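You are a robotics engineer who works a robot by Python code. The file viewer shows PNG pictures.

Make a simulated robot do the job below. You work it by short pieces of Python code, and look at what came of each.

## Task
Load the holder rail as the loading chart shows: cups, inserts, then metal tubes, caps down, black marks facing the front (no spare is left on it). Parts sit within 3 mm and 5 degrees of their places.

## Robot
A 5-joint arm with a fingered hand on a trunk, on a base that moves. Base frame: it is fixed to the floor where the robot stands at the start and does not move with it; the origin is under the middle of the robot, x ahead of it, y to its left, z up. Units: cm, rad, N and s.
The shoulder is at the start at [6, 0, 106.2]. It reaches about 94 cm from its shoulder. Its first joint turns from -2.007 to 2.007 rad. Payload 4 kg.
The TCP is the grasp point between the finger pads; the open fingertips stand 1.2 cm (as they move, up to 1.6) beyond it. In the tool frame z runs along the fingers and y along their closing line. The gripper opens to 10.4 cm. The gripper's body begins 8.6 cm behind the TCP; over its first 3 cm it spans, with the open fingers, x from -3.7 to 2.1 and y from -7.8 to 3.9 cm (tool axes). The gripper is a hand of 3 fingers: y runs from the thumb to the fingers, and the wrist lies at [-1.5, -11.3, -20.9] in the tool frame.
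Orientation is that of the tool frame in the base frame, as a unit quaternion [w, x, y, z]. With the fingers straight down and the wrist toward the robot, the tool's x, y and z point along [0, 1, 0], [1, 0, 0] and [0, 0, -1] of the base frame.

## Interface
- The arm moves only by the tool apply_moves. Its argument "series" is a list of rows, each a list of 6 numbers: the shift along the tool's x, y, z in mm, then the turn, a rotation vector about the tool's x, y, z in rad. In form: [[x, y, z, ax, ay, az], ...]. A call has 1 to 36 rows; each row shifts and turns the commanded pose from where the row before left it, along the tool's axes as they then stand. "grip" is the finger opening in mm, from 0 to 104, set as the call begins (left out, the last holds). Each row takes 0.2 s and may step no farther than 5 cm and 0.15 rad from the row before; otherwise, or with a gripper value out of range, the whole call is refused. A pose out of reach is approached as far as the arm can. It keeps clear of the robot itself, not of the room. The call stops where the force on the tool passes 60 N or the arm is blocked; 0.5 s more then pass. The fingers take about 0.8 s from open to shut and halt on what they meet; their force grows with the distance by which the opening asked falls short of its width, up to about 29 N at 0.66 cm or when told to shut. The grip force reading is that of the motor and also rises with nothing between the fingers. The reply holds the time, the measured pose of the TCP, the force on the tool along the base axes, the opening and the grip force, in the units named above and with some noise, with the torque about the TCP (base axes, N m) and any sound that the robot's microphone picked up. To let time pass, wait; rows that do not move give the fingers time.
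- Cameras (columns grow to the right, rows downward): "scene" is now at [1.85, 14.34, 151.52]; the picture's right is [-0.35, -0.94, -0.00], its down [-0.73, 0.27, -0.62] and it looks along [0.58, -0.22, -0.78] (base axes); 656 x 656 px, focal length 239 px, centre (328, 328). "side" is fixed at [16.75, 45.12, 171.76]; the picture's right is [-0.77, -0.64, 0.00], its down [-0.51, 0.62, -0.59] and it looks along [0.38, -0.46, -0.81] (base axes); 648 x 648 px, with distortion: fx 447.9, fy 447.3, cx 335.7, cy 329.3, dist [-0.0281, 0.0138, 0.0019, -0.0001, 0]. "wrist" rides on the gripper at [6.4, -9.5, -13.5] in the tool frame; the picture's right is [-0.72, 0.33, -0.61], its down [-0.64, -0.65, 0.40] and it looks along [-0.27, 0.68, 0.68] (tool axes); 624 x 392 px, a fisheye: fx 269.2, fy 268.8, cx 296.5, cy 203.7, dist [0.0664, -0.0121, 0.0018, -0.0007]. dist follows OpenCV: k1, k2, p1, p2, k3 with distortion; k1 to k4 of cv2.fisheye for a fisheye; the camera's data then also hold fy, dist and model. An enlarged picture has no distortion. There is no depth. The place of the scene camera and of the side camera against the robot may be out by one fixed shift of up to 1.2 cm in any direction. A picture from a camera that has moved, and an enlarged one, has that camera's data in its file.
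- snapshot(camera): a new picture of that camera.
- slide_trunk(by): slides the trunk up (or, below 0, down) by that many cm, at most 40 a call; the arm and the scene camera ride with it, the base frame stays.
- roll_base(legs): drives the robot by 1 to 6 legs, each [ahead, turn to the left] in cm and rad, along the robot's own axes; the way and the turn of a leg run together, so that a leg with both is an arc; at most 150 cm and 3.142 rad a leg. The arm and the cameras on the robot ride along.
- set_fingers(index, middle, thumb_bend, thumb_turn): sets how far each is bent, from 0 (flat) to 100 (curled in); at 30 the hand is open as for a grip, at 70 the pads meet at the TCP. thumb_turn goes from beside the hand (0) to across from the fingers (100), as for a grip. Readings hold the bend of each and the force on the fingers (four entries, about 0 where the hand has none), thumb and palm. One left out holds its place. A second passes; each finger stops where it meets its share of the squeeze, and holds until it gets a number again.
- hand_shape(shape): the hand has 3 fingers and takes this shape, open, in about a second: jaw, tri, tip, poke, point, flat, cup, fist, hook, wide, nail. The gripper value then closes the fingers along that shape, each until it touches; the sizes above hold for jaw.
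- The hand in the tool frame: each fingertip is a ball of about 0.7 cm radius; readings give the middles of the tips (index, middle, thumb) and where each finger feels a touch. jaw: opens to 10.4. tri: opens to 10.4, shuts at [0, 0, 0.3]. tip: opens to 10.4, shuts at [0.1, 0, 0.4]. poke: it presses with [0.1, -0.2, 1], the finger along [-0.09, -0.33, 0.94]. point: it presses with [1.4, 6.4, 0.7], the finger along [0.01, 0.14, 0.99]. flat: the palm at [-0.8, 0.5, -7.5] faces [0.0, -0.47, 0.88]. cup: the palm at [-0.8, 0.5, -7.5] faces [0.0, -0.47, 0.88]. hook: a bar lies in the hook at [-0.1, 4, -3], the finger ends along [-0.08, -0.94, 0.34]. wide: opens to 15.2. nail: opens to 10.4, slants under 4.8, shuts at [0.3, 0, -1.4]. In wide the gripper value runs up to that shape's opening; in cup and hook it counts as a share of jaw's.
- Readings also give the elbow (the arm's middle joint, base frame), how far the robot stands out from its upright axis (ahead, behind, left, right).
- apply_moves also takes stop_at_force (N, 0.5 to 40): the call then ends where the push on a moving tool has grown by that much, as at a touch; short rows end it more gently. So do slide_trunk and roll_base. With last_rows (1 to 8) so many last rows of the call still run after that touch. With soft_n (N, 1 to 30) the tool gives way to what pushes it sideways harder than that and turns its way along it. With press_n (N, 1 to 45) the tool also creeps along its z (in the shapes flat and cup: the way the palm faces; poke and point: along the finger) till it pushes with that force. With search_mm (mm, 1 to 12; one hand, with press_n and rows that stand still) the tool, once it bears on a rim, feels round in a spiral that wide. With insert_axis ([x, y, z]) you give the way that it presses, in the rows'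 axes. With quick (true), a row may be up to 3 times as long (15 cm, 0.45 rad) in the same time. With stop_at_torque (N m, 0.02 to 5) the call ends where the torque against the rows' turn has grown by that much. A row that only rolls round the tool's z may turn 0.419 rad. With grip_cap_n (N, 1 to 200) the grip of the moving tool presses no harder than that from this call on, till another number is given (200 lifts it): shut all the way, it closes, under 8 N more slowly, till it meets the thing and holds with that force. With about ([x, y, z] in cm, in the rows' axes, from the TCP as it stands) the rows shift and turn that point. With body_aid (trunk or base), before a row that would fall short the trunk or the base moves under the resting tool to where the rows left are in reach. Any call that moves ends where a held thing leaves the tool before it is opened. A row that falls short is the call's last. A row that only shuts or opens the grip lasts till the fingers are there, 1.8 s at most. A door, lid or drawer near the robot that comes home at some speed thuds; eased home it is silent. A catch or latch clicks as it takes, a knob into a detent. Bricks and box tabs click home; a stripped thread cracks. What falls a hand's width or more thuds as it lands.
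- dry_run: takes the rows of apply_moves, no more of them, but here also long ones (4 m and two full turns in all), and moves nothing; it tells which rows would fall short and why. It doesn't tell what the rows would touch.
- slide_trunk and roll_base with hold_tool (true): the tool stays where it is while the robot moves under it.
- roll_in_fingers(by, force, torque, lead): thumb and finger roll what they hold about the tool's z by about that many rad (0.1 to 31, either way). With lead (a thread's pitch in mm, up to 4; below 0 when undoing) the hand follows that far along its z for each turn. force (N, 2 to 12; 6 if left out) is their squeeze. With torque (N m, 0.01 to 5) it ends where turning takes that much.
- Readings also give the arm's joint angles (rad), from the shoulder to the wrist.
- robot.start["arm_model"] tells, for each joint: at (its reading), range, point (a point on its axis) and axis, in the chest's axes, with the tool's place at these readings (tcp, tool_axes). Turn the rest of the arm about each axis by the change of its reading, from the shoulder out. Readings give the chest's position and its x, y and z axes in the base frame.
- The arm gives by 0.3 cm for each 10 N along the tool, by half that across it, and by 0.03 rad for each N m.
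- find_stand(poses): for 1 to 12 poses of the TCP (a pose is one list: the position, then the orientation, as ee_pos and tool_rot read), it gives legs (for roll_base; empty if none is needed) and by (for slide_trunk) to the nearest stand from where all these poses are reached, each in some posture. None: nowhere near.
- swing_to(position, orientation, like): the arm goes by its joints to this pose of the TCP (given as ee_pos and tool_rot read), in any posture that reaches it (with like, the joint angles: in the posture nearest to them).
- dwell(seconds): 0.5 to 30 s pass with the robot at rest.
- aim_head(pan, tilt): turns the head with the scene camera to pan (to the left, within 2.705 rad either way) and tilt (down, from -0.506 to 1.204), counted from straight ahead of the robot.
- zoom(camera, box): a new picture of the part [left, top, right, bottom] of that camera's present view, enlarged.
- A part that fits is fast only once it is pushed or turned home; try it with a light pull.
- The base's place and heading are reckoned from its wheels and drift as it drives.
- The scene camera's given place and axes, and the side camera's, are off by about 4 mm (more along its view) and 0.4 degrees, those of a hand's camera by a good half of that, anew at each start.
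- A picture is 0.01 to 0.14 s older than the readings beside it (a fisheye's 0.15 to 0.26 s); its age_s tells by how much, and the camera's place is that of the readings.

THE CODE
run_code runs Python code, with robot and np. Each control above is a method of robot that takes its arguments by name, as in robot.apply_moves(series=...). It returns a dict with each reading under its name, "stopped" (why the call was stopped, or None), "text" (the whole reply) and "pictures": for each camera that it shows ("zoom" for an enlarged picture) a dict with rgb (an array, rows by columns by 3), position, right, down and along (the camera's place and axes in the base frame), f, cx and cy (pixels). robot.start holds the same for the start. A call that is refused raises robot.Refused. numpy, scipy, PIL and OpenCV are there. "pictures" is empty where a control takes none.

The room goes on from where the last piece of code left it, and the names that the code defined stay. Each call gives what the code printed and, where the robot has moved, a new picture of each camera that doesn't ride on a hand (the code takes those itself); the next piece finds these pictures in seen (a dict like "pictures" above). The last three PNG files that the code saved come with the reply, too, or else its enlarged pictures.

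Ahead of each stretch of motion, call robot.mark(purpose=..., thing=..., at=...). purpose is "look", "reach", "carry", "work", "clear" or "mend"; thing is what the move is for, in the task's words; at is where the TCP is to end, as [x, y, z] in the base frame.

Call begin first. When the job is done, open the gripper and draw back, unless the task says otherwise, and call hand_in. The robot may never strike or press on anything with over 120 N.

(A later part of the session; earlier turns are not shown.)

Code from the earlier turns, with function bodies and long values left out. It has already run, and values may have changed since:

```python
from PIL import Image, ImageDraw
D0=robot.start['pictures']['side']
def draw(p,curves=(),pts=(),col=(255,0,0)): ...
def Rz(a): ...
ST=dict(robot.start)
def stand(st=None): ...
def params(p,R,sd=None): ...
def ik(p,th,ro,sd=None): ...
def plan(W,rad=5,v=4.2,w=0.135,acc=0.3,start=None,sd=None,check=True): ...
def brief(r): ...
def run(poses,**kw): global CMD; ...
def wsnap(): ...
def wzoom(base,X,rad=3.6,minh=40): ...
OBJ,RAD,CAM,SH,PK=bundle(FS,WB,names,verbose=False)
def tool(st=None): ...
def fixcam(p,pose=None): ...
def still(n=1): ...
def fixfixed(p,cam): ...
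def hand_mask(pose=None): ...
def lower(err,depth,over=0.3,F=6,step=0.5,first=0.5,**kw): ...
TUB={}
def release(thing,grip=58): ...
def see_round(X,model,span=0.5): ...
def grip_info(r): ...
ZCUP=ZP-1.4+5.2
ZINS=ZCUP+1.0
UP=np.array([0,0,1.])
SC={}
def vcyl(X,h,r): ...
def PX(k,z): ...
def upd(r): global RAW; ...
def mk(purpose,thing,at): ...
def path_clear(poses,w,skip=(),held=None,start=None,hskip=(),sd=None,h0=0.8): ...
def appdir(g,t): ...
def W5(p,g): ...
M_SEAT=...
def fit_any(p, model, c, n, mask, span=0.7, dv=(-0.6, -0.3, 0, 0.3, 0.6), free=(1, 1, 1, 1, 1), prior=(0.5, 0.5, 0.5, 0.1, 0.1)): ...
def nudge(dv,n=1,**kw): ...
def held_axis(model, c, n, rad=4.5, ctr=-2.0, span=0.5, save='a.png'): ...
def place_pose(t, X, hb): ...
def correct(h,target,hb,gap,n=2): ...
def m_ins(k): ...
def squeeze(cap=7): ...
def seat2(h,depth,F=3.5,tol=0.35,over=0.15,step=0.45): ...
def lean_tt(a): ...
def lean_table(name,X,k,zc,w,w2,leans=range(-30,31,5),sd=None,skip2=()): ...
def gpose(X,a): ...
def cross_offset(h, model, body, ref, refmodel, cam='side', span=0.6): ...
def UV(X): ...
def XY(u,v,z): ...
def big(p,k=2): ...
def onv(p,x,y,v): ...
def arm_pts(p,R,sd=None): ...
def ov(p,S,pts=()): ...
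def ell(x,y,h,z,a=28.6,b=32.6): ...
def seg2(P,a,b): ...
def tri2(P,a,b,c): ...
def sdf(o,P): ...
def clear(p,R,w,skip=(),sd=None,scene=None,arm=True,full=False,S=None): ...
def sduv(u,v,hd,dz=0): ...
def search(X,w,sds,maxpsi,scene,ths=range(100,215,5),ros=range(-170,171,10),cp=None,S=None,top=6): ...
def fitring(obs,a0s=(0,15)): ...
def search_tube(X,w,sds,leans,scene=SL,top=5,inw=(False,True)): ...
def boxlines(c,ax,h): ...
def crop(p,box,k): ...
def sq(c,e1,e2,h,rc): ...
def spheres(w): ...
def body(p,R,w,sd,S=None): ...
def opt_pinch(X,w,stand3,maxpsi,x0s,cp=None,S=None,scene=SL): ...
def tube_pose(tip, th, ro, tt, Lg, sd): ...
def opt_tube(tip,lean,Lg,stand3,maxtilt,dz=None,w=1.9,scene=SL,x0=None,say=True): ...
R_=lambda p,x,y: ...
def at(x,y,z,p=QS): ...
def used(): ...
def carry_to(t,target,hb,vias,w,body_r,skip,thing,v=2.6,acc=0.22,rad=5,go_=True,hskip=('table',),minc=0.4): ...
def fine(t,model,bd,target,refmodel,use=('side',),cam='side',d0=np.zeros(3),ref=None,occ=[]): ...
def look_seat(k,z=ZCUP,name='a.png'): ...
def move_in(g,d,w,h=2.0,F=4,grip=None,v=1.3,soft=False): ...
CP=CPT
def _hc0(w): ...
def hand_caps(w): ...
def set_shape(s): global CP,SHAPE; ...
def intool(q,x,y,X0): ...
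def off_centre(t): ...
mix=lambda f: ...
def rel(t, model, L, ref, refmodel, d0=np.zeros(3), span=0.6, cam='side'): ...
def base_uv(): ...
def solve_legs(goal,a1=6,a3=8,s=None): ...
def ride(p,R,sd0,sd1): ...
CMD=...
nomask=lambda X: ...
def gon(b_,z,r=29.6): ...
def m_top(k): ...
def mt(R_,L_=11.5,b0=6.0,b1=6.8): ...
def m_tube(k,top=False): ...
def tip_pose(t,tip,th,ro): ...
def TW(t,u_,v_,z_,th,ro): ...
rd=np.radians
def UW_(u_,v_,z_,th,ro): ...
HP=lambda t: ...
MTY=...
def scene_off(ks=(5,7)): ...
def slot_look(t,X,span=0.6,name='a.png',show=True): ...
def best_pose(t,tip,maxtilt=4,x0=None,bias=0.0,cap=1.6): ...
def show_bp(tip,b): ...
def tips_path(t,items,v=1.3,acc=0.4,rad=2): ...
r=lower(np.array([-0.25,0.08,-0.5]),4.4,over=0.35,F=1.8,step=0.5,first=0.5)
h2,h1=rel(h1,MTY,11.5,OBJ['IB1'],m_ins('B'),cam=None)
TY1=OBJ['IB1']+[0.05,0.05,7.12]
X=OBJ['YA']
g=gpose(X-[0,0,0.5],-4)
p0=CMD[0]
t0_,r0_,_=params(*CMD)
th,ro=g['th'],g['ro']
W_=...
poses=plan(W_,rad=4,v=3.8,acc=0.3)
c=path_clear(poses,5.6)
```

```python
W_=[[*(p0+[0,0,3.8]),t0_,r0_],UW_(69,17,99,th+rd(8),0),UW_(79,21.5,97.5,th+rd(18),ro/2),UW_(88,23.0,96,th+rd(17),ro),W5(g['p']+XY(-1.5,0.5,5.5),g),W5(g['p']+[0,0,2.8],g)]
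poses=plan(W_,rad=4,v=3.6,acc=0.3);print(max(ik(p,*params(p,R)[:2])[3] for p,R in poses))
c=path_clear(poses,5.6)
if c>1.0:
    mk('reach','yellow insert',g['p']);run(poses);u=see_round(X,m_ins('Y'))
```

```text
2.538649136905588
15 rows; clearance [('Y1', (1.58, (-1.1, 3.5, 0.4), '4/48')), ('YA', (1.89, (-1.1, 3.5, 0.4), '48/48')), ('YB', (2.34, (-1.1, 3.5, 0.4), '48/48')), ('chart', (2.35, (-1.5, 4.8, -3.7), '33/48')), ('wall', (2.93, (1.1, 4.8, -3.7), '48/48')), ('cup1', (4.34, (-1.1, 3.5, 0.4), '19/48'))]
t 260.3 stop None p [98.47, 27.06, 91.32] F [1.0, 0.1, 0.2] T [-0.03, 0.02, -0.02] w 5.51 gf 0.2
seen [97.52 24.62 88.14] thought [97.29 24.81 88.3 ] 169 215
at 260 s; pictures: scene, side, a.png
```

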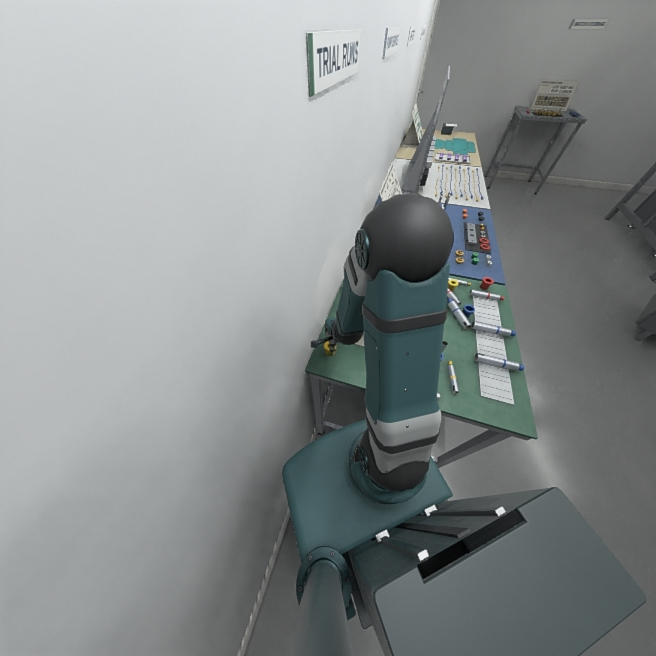

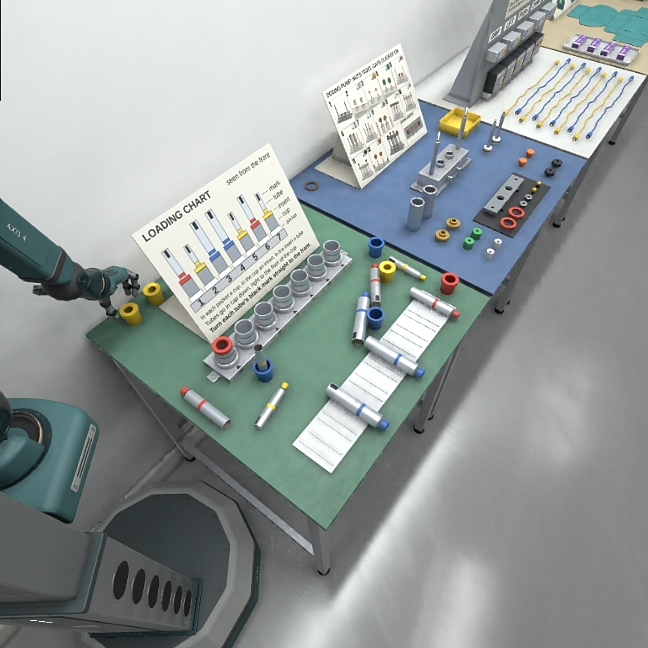

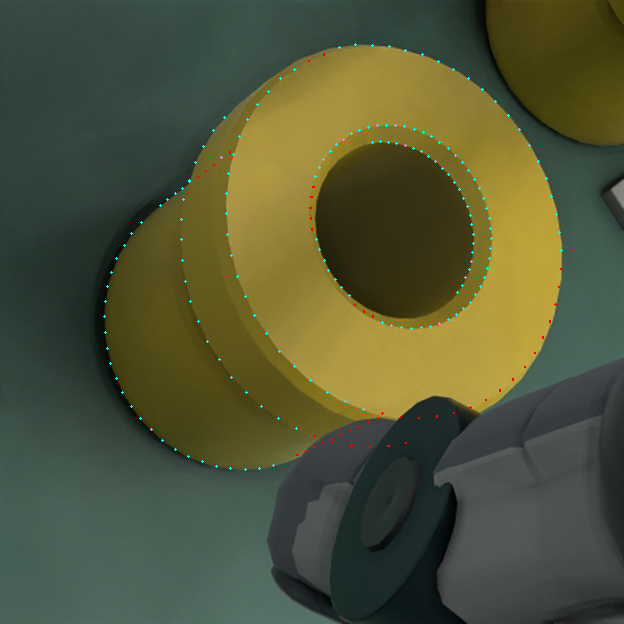

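```python
def grip_insert(u,k,lean,w,hd=0.5):
    g=gpose(u['c']-[0,0,hd],lean);move_in(g,UP,w)
    w_=fixcam(wsnap());q=fixcam(wzoom(w_,u['c']-[0,0,2],4.2));f_=fit_any(q,m_ins(k),u['c'],UP,hand_mask(),span=0.5,dv=(-0.3,0,0.3),free=(1,1,1,0,0))
    P,R=tool();e=f_['c']-[0,0,hd]-(P+R@CP);print('to go (tool)',R.T@e,f_['good'])
    if abs(e[2])>0.17 or np.hypot(*e[:2])>0.2:
        r=nudge(0.75*e,1,grip=0,grip_cap_n=7)
        if r['finger forces'][4]<5: r=upd(robot.dwell(seconds=0.7));brief(r)
        grip_info(r)
    else: squeeze(7)
    P,R=tool();return held_axis(m_ins(k),R.T@(f_['c']-P),R.T@UP)
t=grip_insert(u,'Y',-4,5.5)
```

```text
4 rows; clearance [('YA', (0.34, (0.0, -3.5, 0.3), '3/4')), ('YB', (0.48, (-1.3, 4.3, -1.2), '4/4')), ('wall', (2.71, (1.1, 4.8, -3.7), '3/4')), ('table', (2.95, (-1.1, 3.5, 0.4), '4/4'))]
t 262.0 stop None p [98.96, 26.45, 88.01] F [0.7, -0.5, 0.4] T [-0.03, 0.04, -0.03] w 5.51 gf 0.1
to go (tool) [-0.16 -0.07  0.03] 126
t 263.3 stop None p [98.95, 26.46, 88.03] F [0.1, 0.3, 0.5] T [-0.02, 0.0, -0.02] w 3.9 gf 4.7
[[0.59, 2.53, 0.38], [-1.12, 2.67, 0.39], [0.0, -2.67, 0.26]] [2.8, 0.8, 0.0, 0.1, 3.8, 0.0] [[0.35, 2.03, 0.44], [-1.0, 2.09, 0.4], [0.04, -2.05, 0.31]]
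t 264.0 stop None p [98.95, 26.46, 88.03] F [0.7, 0.4, -0.3] T [-0.02, 0.0, 0.03] w 3.79 gf 6.1
[[0.59, 2.53, 0.38], [-0.99, 2.58, 0.46], [0.0, -2.67, 0.26]] [2.9, 1.4, 0.0, 0.0, 4.4, 0.0] [[0.32, 2.05, 0.42], [-0.99, 2.08, 0.37], [0.07, -2.06, 0.31]]
axis through [-0.4   0.19  0.37] dir [ 0.08  0.   -1.  ] h -0.7 world [0.01 0.   1.  ] 120 215
at 264 s; pictures: scene, side, a.png
```

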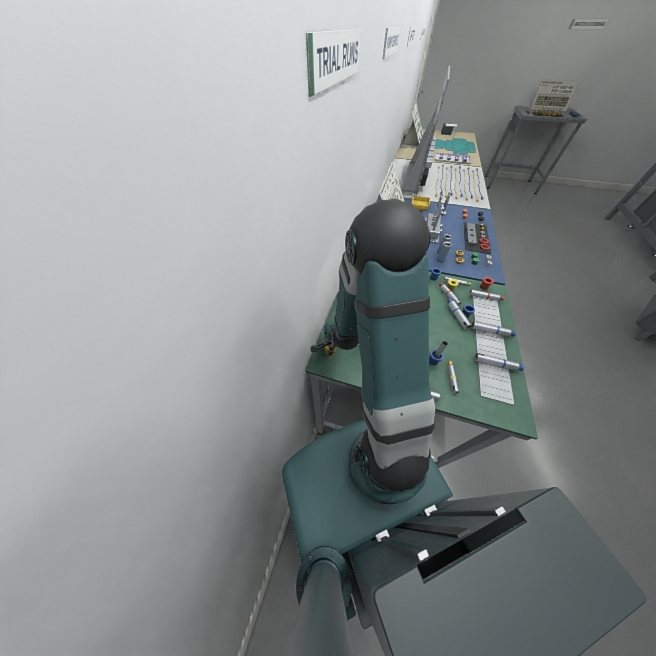

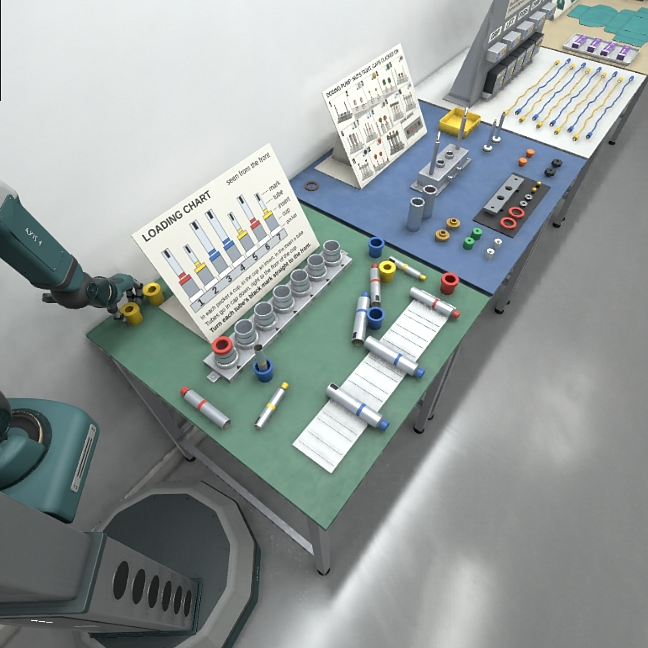

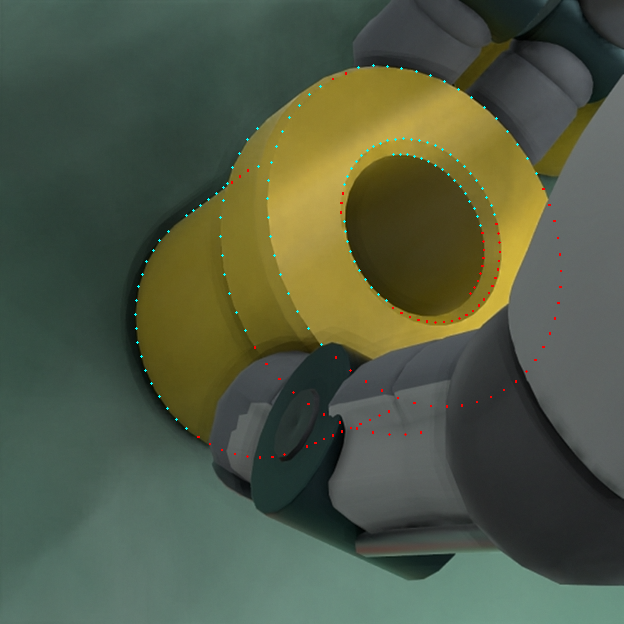

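```python
def corner_carry(t,k,name,first):
    tgt=PX(k,ZCUP+1.0);gp=place_pose(t,tgt,-4.4);th,ro=gp['th'],gp['ro'];p0=CMD[0];t0_,r0_,_=params(*CMD)
    vias=first(p0,t0_,r0_)+[UW_(88,22.3,94,th+rd(16),ro),UW_(78,20.5,97.5,th+rd(15),ro),UW_(71.2,14,98.3,th+rd(5),ro),[*(gp['p']+XY(0,5,1.3)),th,ro]]
    return carry_to(t,tgt,-4.4,vias,3.9,2.2,(name,),'yellow insert',v=2.8,rad=4,minc=0.7)
r=corner_carry(t,7,'YA',lambda p0,a,b:[[*(p0+XY(-0.8,0.6,3.0)),a,b]])
if r and not r['stopped']:
    del SC['YA'];h2,h1=fine(t,m_ins('Y'),(2.2,-4.4),PX(7,ZCUP),M_SEAT,occ=[PX(6,ZCUP)])
```

```text
30 rows; clearance [('YB', (0.94, (-1.3, 3.7, -1.1), '1/78')), ('held-cup7', (1.0, '78/78')), ('held-cup6', (1.57, '76/78')), ('held-cup1', (1.62, '31/78')), ('chart', (2.09, (1.1, 4.4, -3.6), '19/78')), ('held-cup5', (2.43, '68/78'))]
t 270.4 stop None p [74.51, -19.75, 96.09] F [0.2, -0.6, -1.3] T [-0.01, 0.0, 0.03] w 3.82 gf 7.8
[[0.59, 2.53, 0.38], [-1.13, 2.57, 0.33], [0.0, -2.67, 0.26]] [3.8, 2.1, 0.1, 0.0, 6.0, 0.0] [[0.41, 2.0, 0.4], [-0.97, 2.1, 0.26], [-0.02, -2.13, 0.3]]
  ref [ 72.07 -21.31  90.94] [-0.18 -0.18 -0.14] 120 248
map offset [-0.18 -0.18 -0.14] | in hand [-0.39  0.22 -0.35] axis [-0.01 -0.01  1.  ] 117 215 err [-0.06 -0.36 -1.27]
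crossed offset [-0.12 -0.11 -0.  ] miss 0.019 err [-0.   -0.29 -1.14]
at 270 s; pictures: scene, side, a.png, b.png
```

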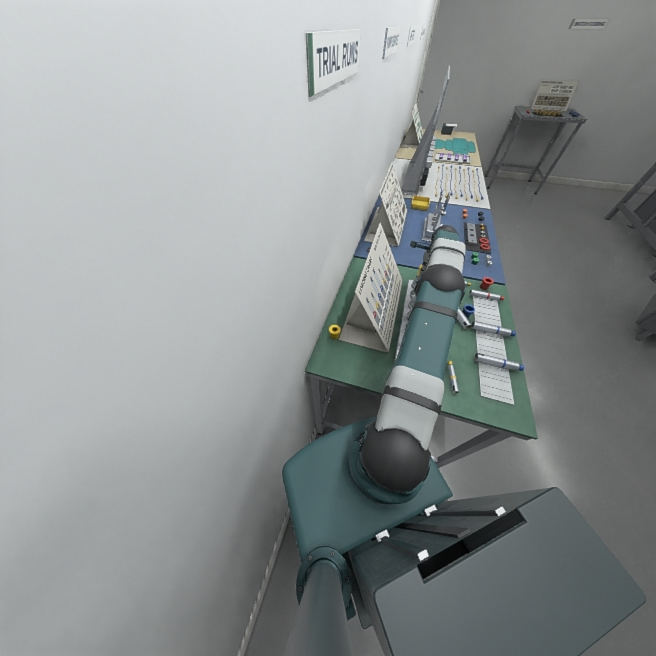

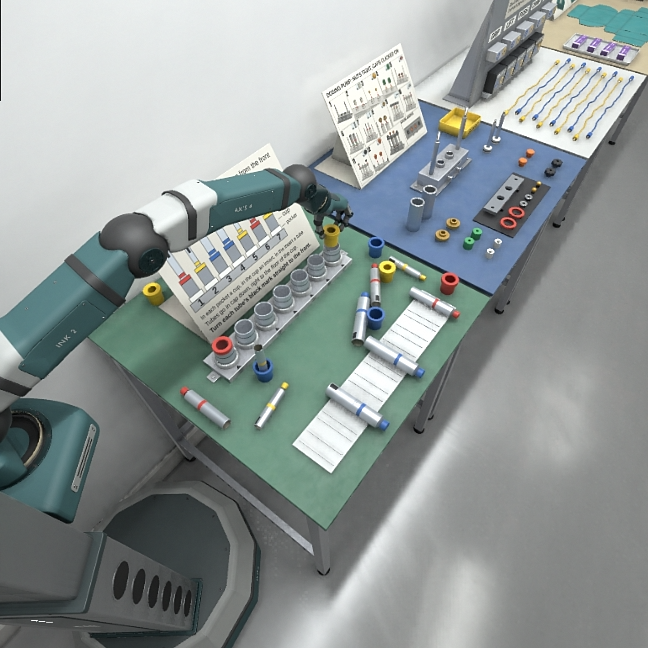

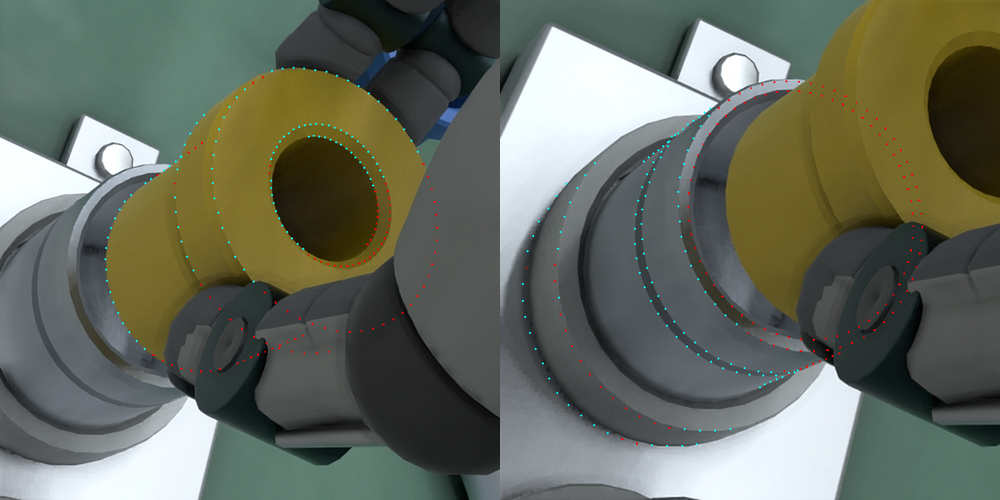

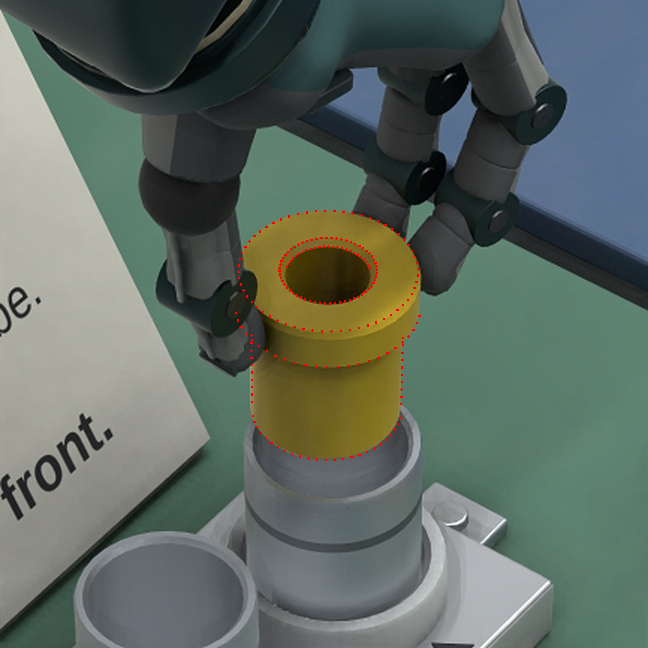

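```python
def put_insert(h2,k,col,occ=[],thing='yellow insert',use=('side',)):
    tg=PX(k,ZCUP);correct(h2,tg,-4.4,0.4)
    h2,h1=fine(h2,m_ins(col),(2.2,-4.4),tg,M_SEAT,d0=h2['d'],occ=occ,use=use)
    e=0.65*h2['err']+0.35*h1['err']
    if np.hypot(*e[:2])>0.3 or e[2]>-0.05: print('NOT SEATED',e);return h2
    h=dict(h2);h['err']=e*[0.85,0.85,1];mk('carry',thing,CMD[0]+[0,0,-3.9]);seat2(h,3.4,F=3.0,over=0.15);look_seat(k);return h2
h2=put_insert(h2,7,'Y',[PX(6,ZCUP)])
```

```text
t 271.2 stop None p [74.54, -19.89, 95.51] F [-0.3, 0.1, 0.2] T [0.03, -0.01, -0.01] w 3.82 gf 6.9
  ref [ 72.07 -21.31  90.94] [-0.16  0.06 -0.22] 129 248
map offset [-0.16  0.06 -0.22] | in hand [-0.38  0.21 -0.37] axis [-0. -0.  1.] 117 215 err [-0.1   0.12 -0.69]
crossed offset [-0.12  0.06  0.01] miss 0.211 err [-0.06  0.12 -0.46]
t 273.5 stop None p [74.46, -19.66, 91.71] F [-0.1, 0.0, 2.5] T [0.01, 0.01, 0.02] w 3.83 gf 6.5
went down 3.84 of 3.94
[[0.6, 2.38, 0.38], [-1.13, 2.57, 0.33], [0.0, -2.67, 0.26]] [4.1, 2.3, 0.1, 0.0, 6.1, 0.1] [[0.39, 1.97, 0.44], [-1.05, 2.08, 0.24], [0.02, -2.11, 0.35]]
at 274 s; pictures: scene, side, b.png, a.png
```

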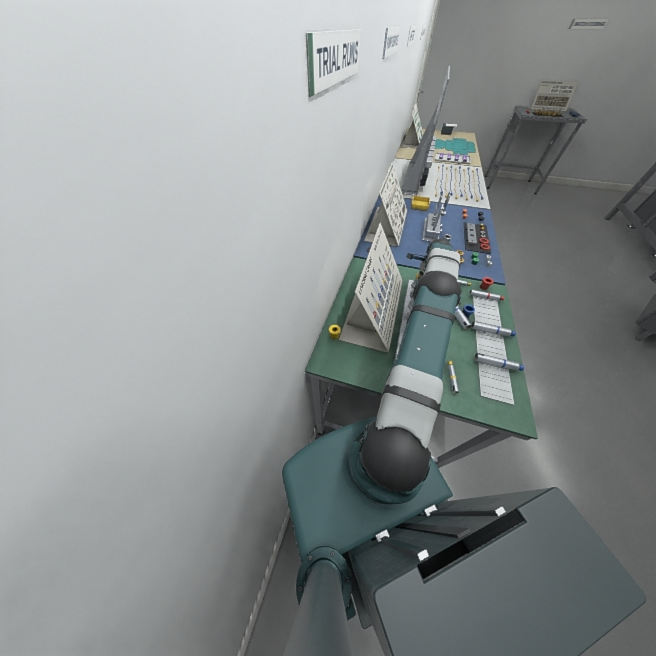

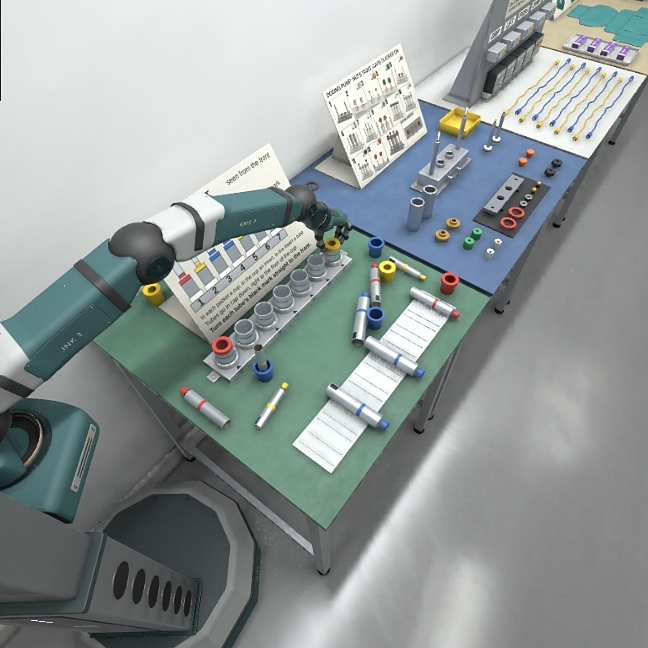

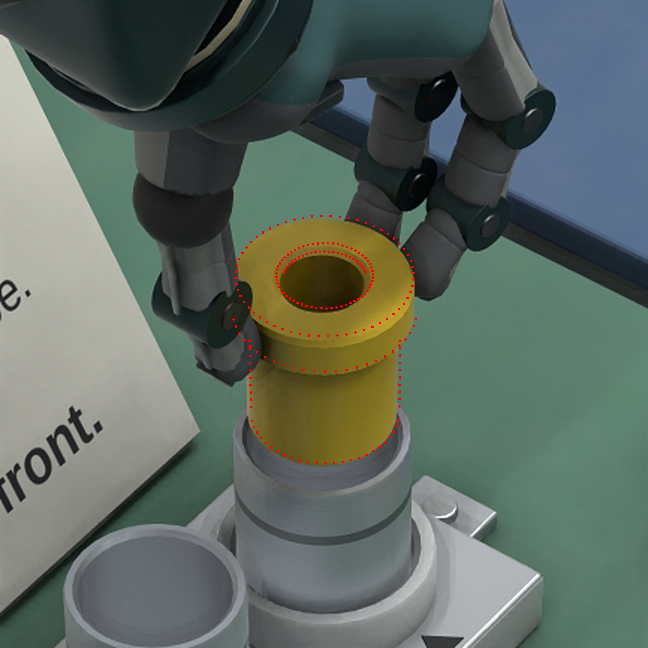

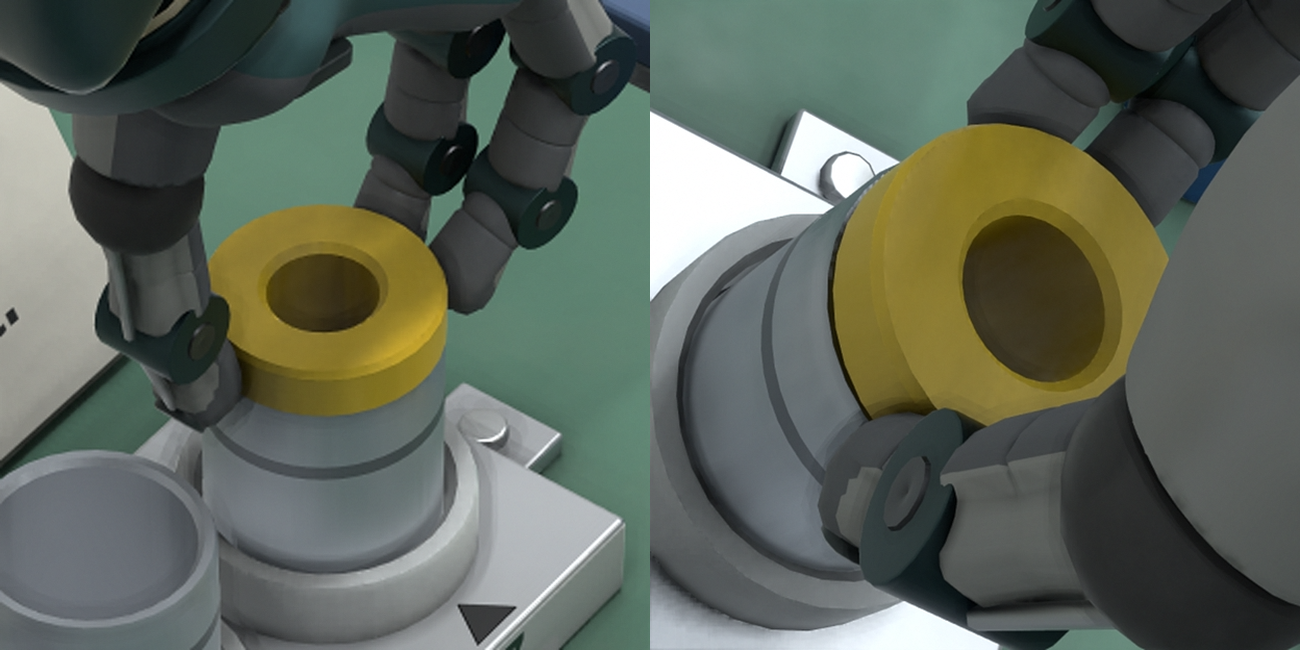

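```python
SC['cup7']=vcyl(PX(7,ZINS),6.2,2.2)
release('yellow insert',50)
X=OBJ['YB'];g=gpose(X-[0,0,0.5],-4);p0=CMD[0];t0_,r0_,_=params(*CMD);th,ro=g['th'],g['ro']
W_=[[*(p0+[0,0,4.2]),t0_,r0_],UW_(71.2,12,96.5,th+rd(4),ro),UW_(78,21.0,96.5,th+rd(18),ro),UW_(88,23.0,95,th+rd(17),ro),W5(g['p']+XY(-1.5,6.0,5.2),g),W5(g['p']+XY(0,0.8,2.6),g)]
poses=plan(W_,rad=4,v=4.0,acc=0.3);print(max(ik(p,*params(p,R)[:2])[3] for p,R in poses))
c=path_clear(poses,5.0,('cup7',))
if c>0.5:
    mk('reach','yellow insert',g['p']);run(poses);u=see_round(X,m_ins('Y'))
```

```text
t 274.7 stop None p [74.44, -19.8, 91.43] F [0.0, 0.3, -0.2] T [0.0, 0.04, -0.01] w 4.85 gf 0.0
2.5204178579755294
22 rows; clearance [('cup6', (0.81, (0.0, -3.2, 0.3), '1/78')), ('YB', (1.34, (-1.1, 3.2, 0.4), '78/78')), ('chart', (2.12, (-1.9, 2.0, -8.8), '65/78')), ('wall', (2.56, (1.1, 4.7, -3.7), '78/78')), ('cup1', (2.78, (-1.1, 3.2, 0.4), '46/78')), ('cup5', (3.63, (0.0, -3.2, 0.3), '11/78'))]
t 279.6 stop None p [99.74, 19.98, 91.15] F [0.2, -0.1, 0.4] T [0.0, -0.02, 0.0] w 4.96 gf 0.0
seen [98.44 16.96 88.49] thought [98.34 17.08 88.3 ] 161 215
at 280 s; pictures: scene, side, a.png
```

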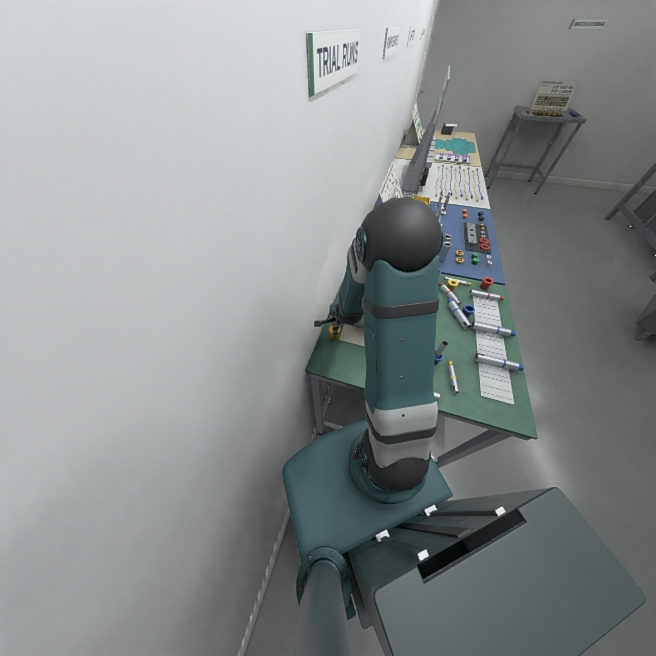

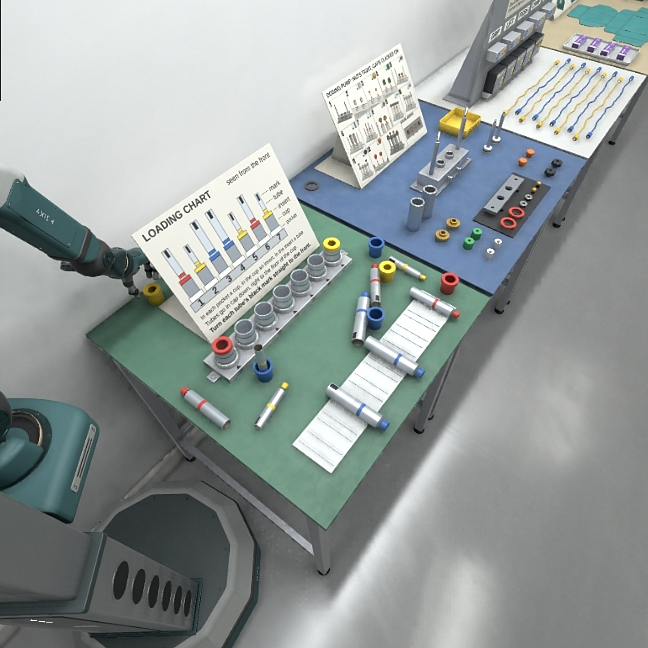

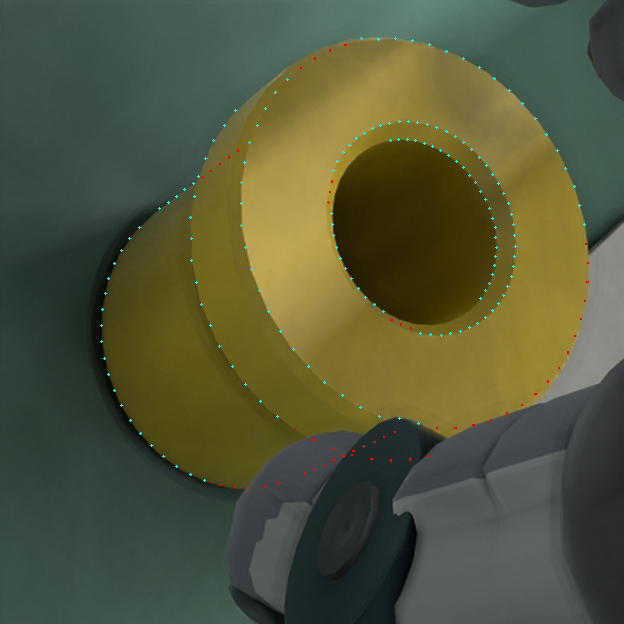

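```python
def grip_insert(u,k,lean,w,hd=0.45,grip=None):
    g=gpose(u['c']-[0,0,hd],lean);move_in(g,UP,w,grip=grip)
    w_=fixcam(wsnap());q=fixcam(wzoom(w_,u['c']-[0,0,2],4.2));f_=fit_any(q,m_ins(k),u['c'],UP,hand_mask(),span=0.5,dv=(-0.3,0,0.3),free=(1,1,1,0,0))
    P,R=tool();e=f_['c']-[0,0,hd]-(P+R@CP);print('to go (tool)',R.T@e,f_['good'])
    if abs(e[2])>0.17 or np.hypot(*e[:2])>0.2:
        r=nudge(0.75*e,1,grip=0,grip_cap_n=7)
        if r['finger forces'][4]<4: r=upd(robot.dwell(seconds=0.7));brief(r)
        grip_info(r)
    else:
        r=run(still(1),grip=0,grip_cap_n=7);grip_info(r)
        if r['finger forces'][4]<3: r=upd(robot.dwell(seconds=0.6));brief(r);grip_info(r)
    P,R=tool();return held_axis(m_ins(k),R.T@(f_['c']-P),R.T@UP)
t=grip_insert(u,'Y',-4,5.6,grip=56)
```

```text
4 rows; clearance [('YB', (0.5, (0.0, -3.5, 0.3), '4/4')), ('chart', (1.7, (-3.6, -5.9, -17.1), '2/4')), ('wall', (2.47, (1.1, 4.8, -3.7), '2/4')), ('table', (3.34, (-1.1, 3.5, 0.4), '4/4')), ('strutL', (5.54, (-1.3, 4.4, -1.2), '1/4'))]
t 281.4 stop None p [99.85, 18.78, 88.36] F [0.6, 0.5, -0.1] T [0.0, -0.03, 0.0] w 5.48 gf 0.1
to go (tool) [ 0.05 -0.1   0.09] 136
t 282.6 stop None p [99.85, 18.82, 88.38] F [-0.3, 0.1, 0.0] T [0.02, 0.0, 0.0] w 3.9 gf 2.8
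[[0.6, 2.47, 0.39], [-1.11, 2.41, 0.35], [0.03, -2.86, 0.33]] [1.8, 0.5, 0.0, 0.0, 2.5, 0.0] [[0.37, 2.0, 0.33], [-0.85, 1.99, 0.42], [-0.03, -2.23, 0.3]]
t 283.2 stop None p [99.85, 18.81, 88.39] F [-0.1, 0.0, 0.2] T [0.0, 0.03, -0.03] w 3.65 gf 5.3
[[0.6, 2.47, 0.39], [-1.05, 2.39, 0.4], [0.03, -2.86, 0.33]] [2.6, 1.2, 0.0, 0.0, 4.3, 0.0] [[0.37, 1.94, 0.4], [-0.83, 1.92, 0.33], [0.06, -2.31, 0.27]]
axis through [-0.14  0.04  0.39] dir [ 0.07 -0.01 -1.  ] h -0.44 world [0. 0. 1.] 130 215
at 283 s; pictures: scene, side, a.png
```

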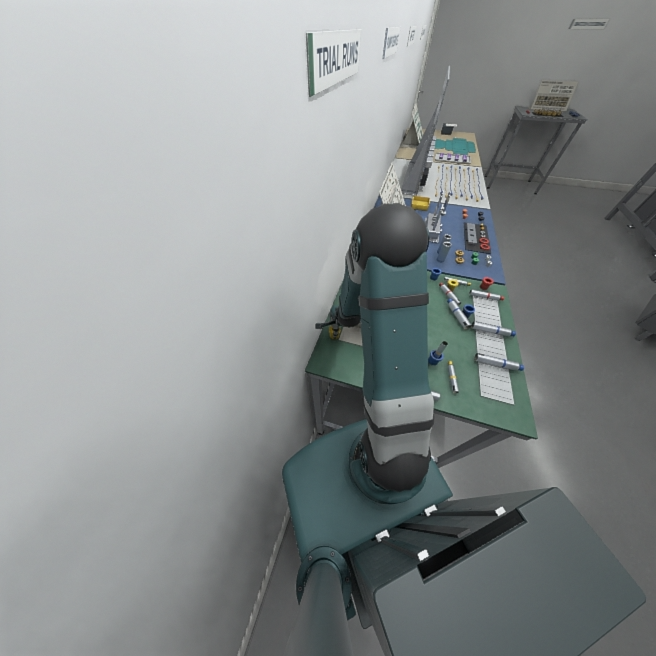

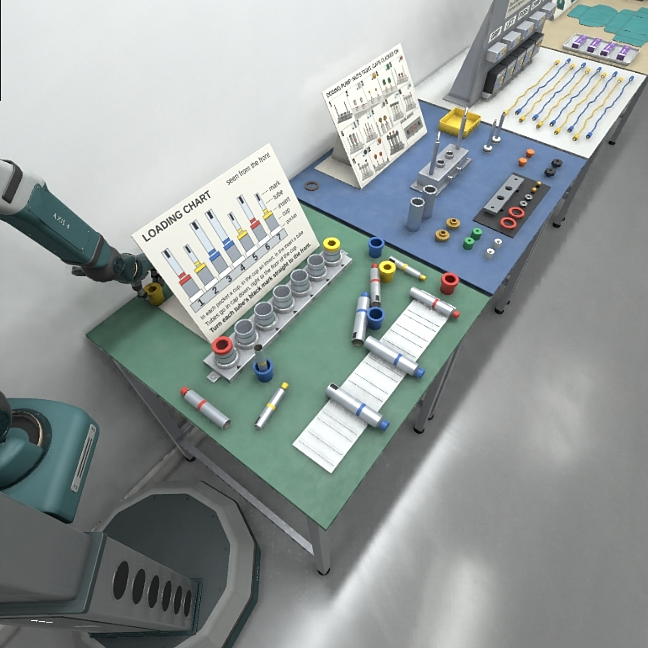

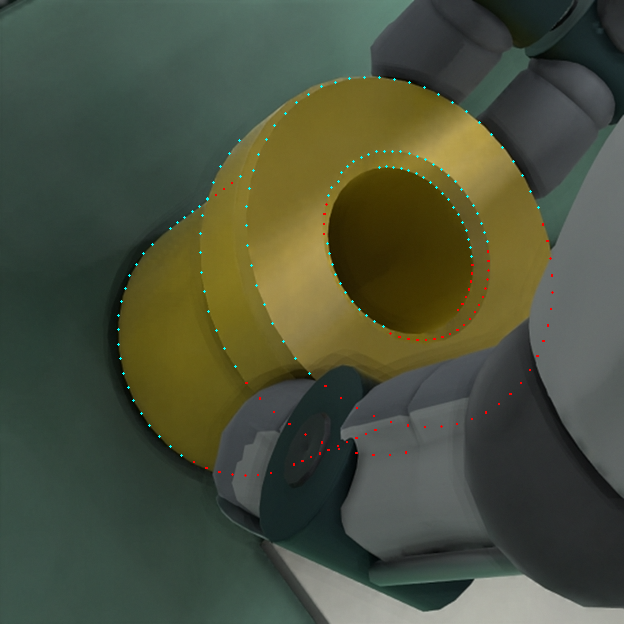

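```python
r=corner_carry(t,5,'YB',lambda p0,a,b:[[*(p0+XY(0,0.8,2.0)),a,b],[*(p0+XY(-2.5,8,4.0)),a+rd(3),b]])
if r and not r['stopped']:
    del SC['YB'];h2,h1=fine(t,m_ins('Y'),(2.2,-4.4),PX(5,ZCUP),M_SEAT,occ=[PX(4,ZCUP)])
    if np.hypot(*h2['err'][:2])<0.7 and np.linalg.norm(h2['err']-h1['err'])<0.6: h2=put_insert(h2,5,'Y',[PX(4,ZCUP)])
```

```text
27 rows; clearance [('held-foot', (0.8, '2/69')), ('held-cup5', (1.0, '69/69')), ('held-cup1', (1.41, '37/69')), ('held-cup4', (1.58, '66/69')), ('chart', (2.03, (-3.6, -5.9, -17.1), '1/69')), ('held-cup6', (2.46, '69/69'))]
t 289.0 stop None p [73.34, -6.64, 96.64] F [-0.1, -0.5, -1.2] T [0.03, 0.0, -0.02] w 3.42 gf 6.9
[[0.69, 2.35, 0.33], [-1.05, 2.39, 0.4], [0.1, -2.79, 0.25]] [4.8, 2.3, 0.0, 0.0, 6.6, 0.0] [[0.45, 1.96, 0.43], [-0.77, 1.87, 0.41], [-0.09, -2.22, 0.33]]
  ref [71.42 -8.17 90.94] [-0.28 -0.44 -0.19] 105 248
map offset [-0.28 -0.44 -0.19] | in hand [-0.07  0.08 -0.01] axis [ 0.   -0.01  1.  ] 131 215 err [-0.13 -0.65 -1.46]
crossed offset [-0.16 -0.23  0.02] miss 0.226 err [-0.02 -0.44 -1.25]
t 289.9 stop None p [73.24, -7.06, 95.81] F [-0.1, -0.4, -1.5] T [-0.01, 0.0, -0.03] w 3.59 gf 5.4
  ref [71.42 -8.17 90.94] [-0.22  0.1  -0.02] 119 248
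map offset [-0.22  0.1  -0.02] | in hand [-0.07  0.09 -0.  ] axis [-0. -0.  1.] 128 215 err [-0.08  0.27 -0.36]
crossed offset [-0.23  0.04  0.02] miss 0.152 err [-0.09  0.2  -0.31]
t 292.7 stop None p [73.35, -6.74, 91.9] F [0.5, -0.8, 2.6] T [0.04, 0.02, 0.0] w 3.71 gf 6.3
went down 3.87 of 3.73
[[0.61, 2.37, 0.44], [-1.06, 2.3, 0.34], [0.02, -2.93, 0.34]] [4.5, 2.9, 0.1, 0.1, 5.5, 0.0] [[0.39, 1.99, 0.34], [-0.81, 1.95, 0.43], [-0.13, -2.27, 0.31]]
at 293 s; pictures: scene, side, b.png, a.png
```

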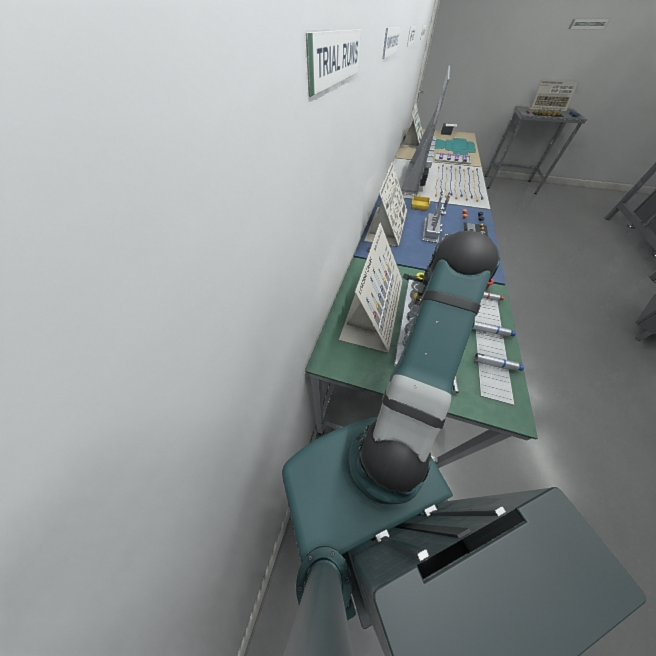

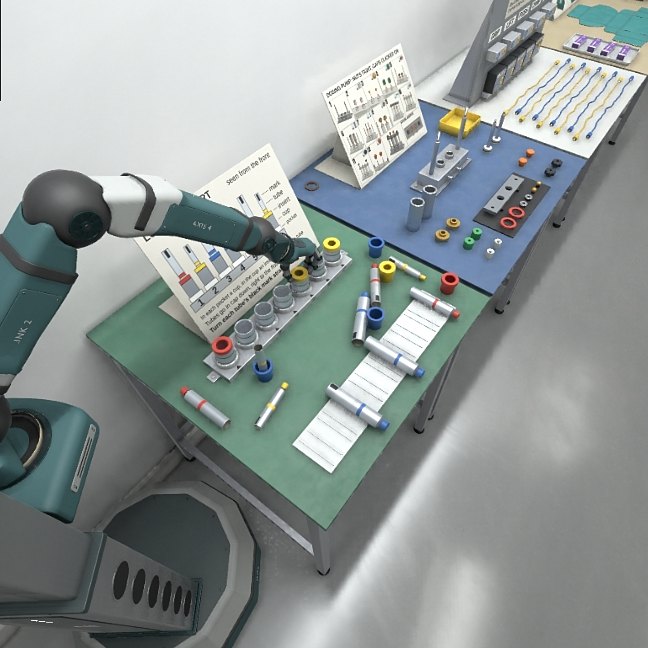

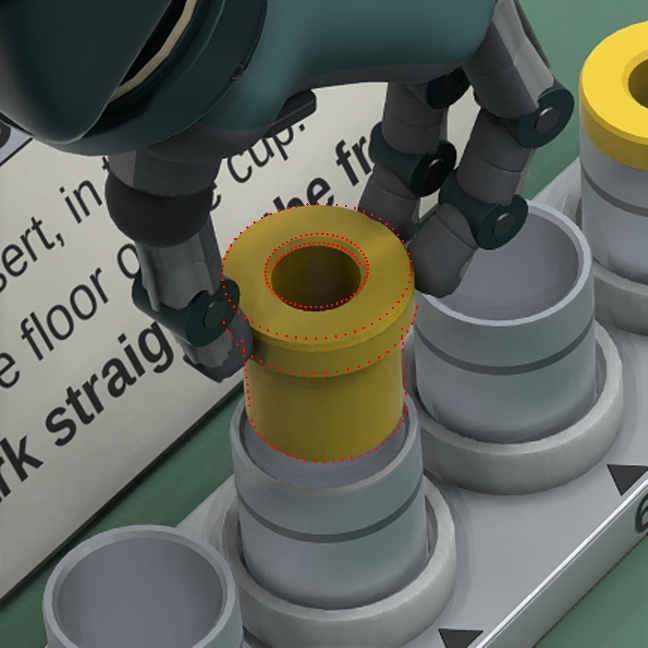

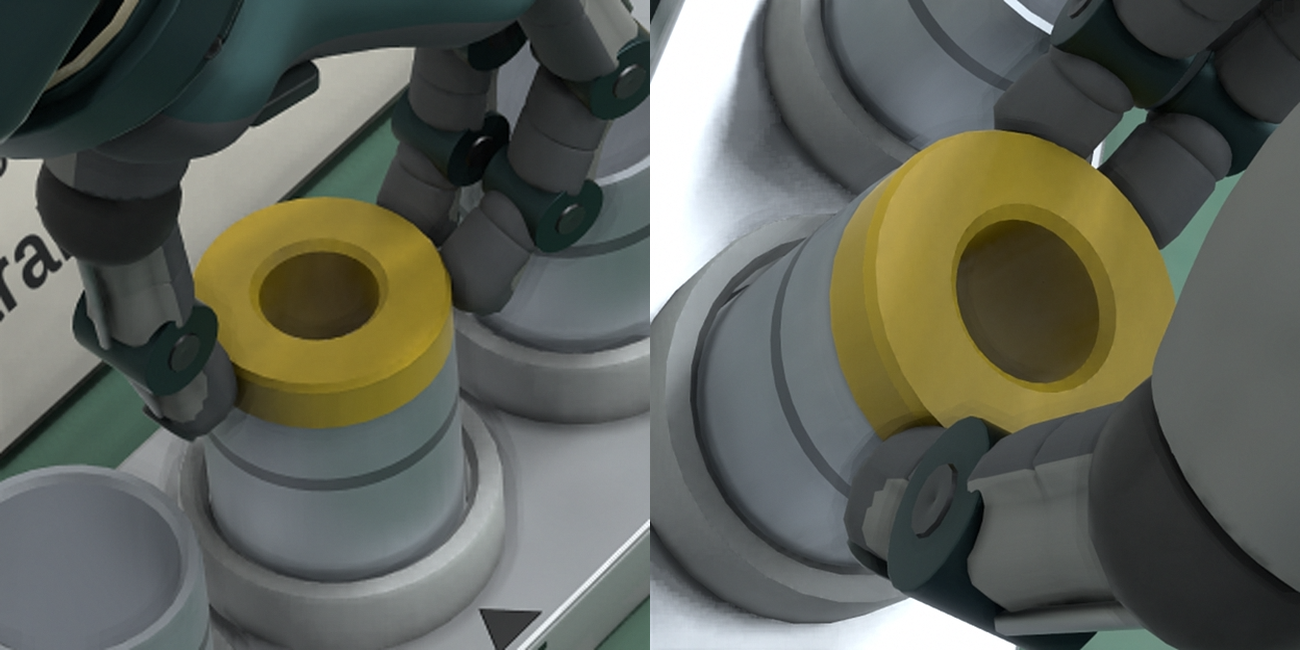

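```python
q=fixfixed(robot.zoom(camera='side',box=[0,380,180,560])['pictures']['zoom'],'side')
C0=np.array(ST['chest position']);h_=stand()[1];Rc=Rz(h_)
def cbx(x0,x1,y,z0,z1): return C0+boxlines(np.array([(x0+x1)/2,0,(z0+z1)/2]),np.eye(3),((x1-x0)/2,y,(z1-z0)/2))@Rc.T
Image.fromarray(draw(q,[cbx(-2,16,17,-24,-12)])).resize((1100,1100)).save('a.png');QC=q
q0=D0;Image.fromarray(draw(q0,[np.array([0,0,106.17])+boxlines(np.array([7,0,-18]),np.eye(3),(9,17,6))])).crop((400,380,648,648)).resize((992,1072),Image.LANCZOS).save('b.png')
```

```text
at 293 s; pictures: a.png, b.png
```

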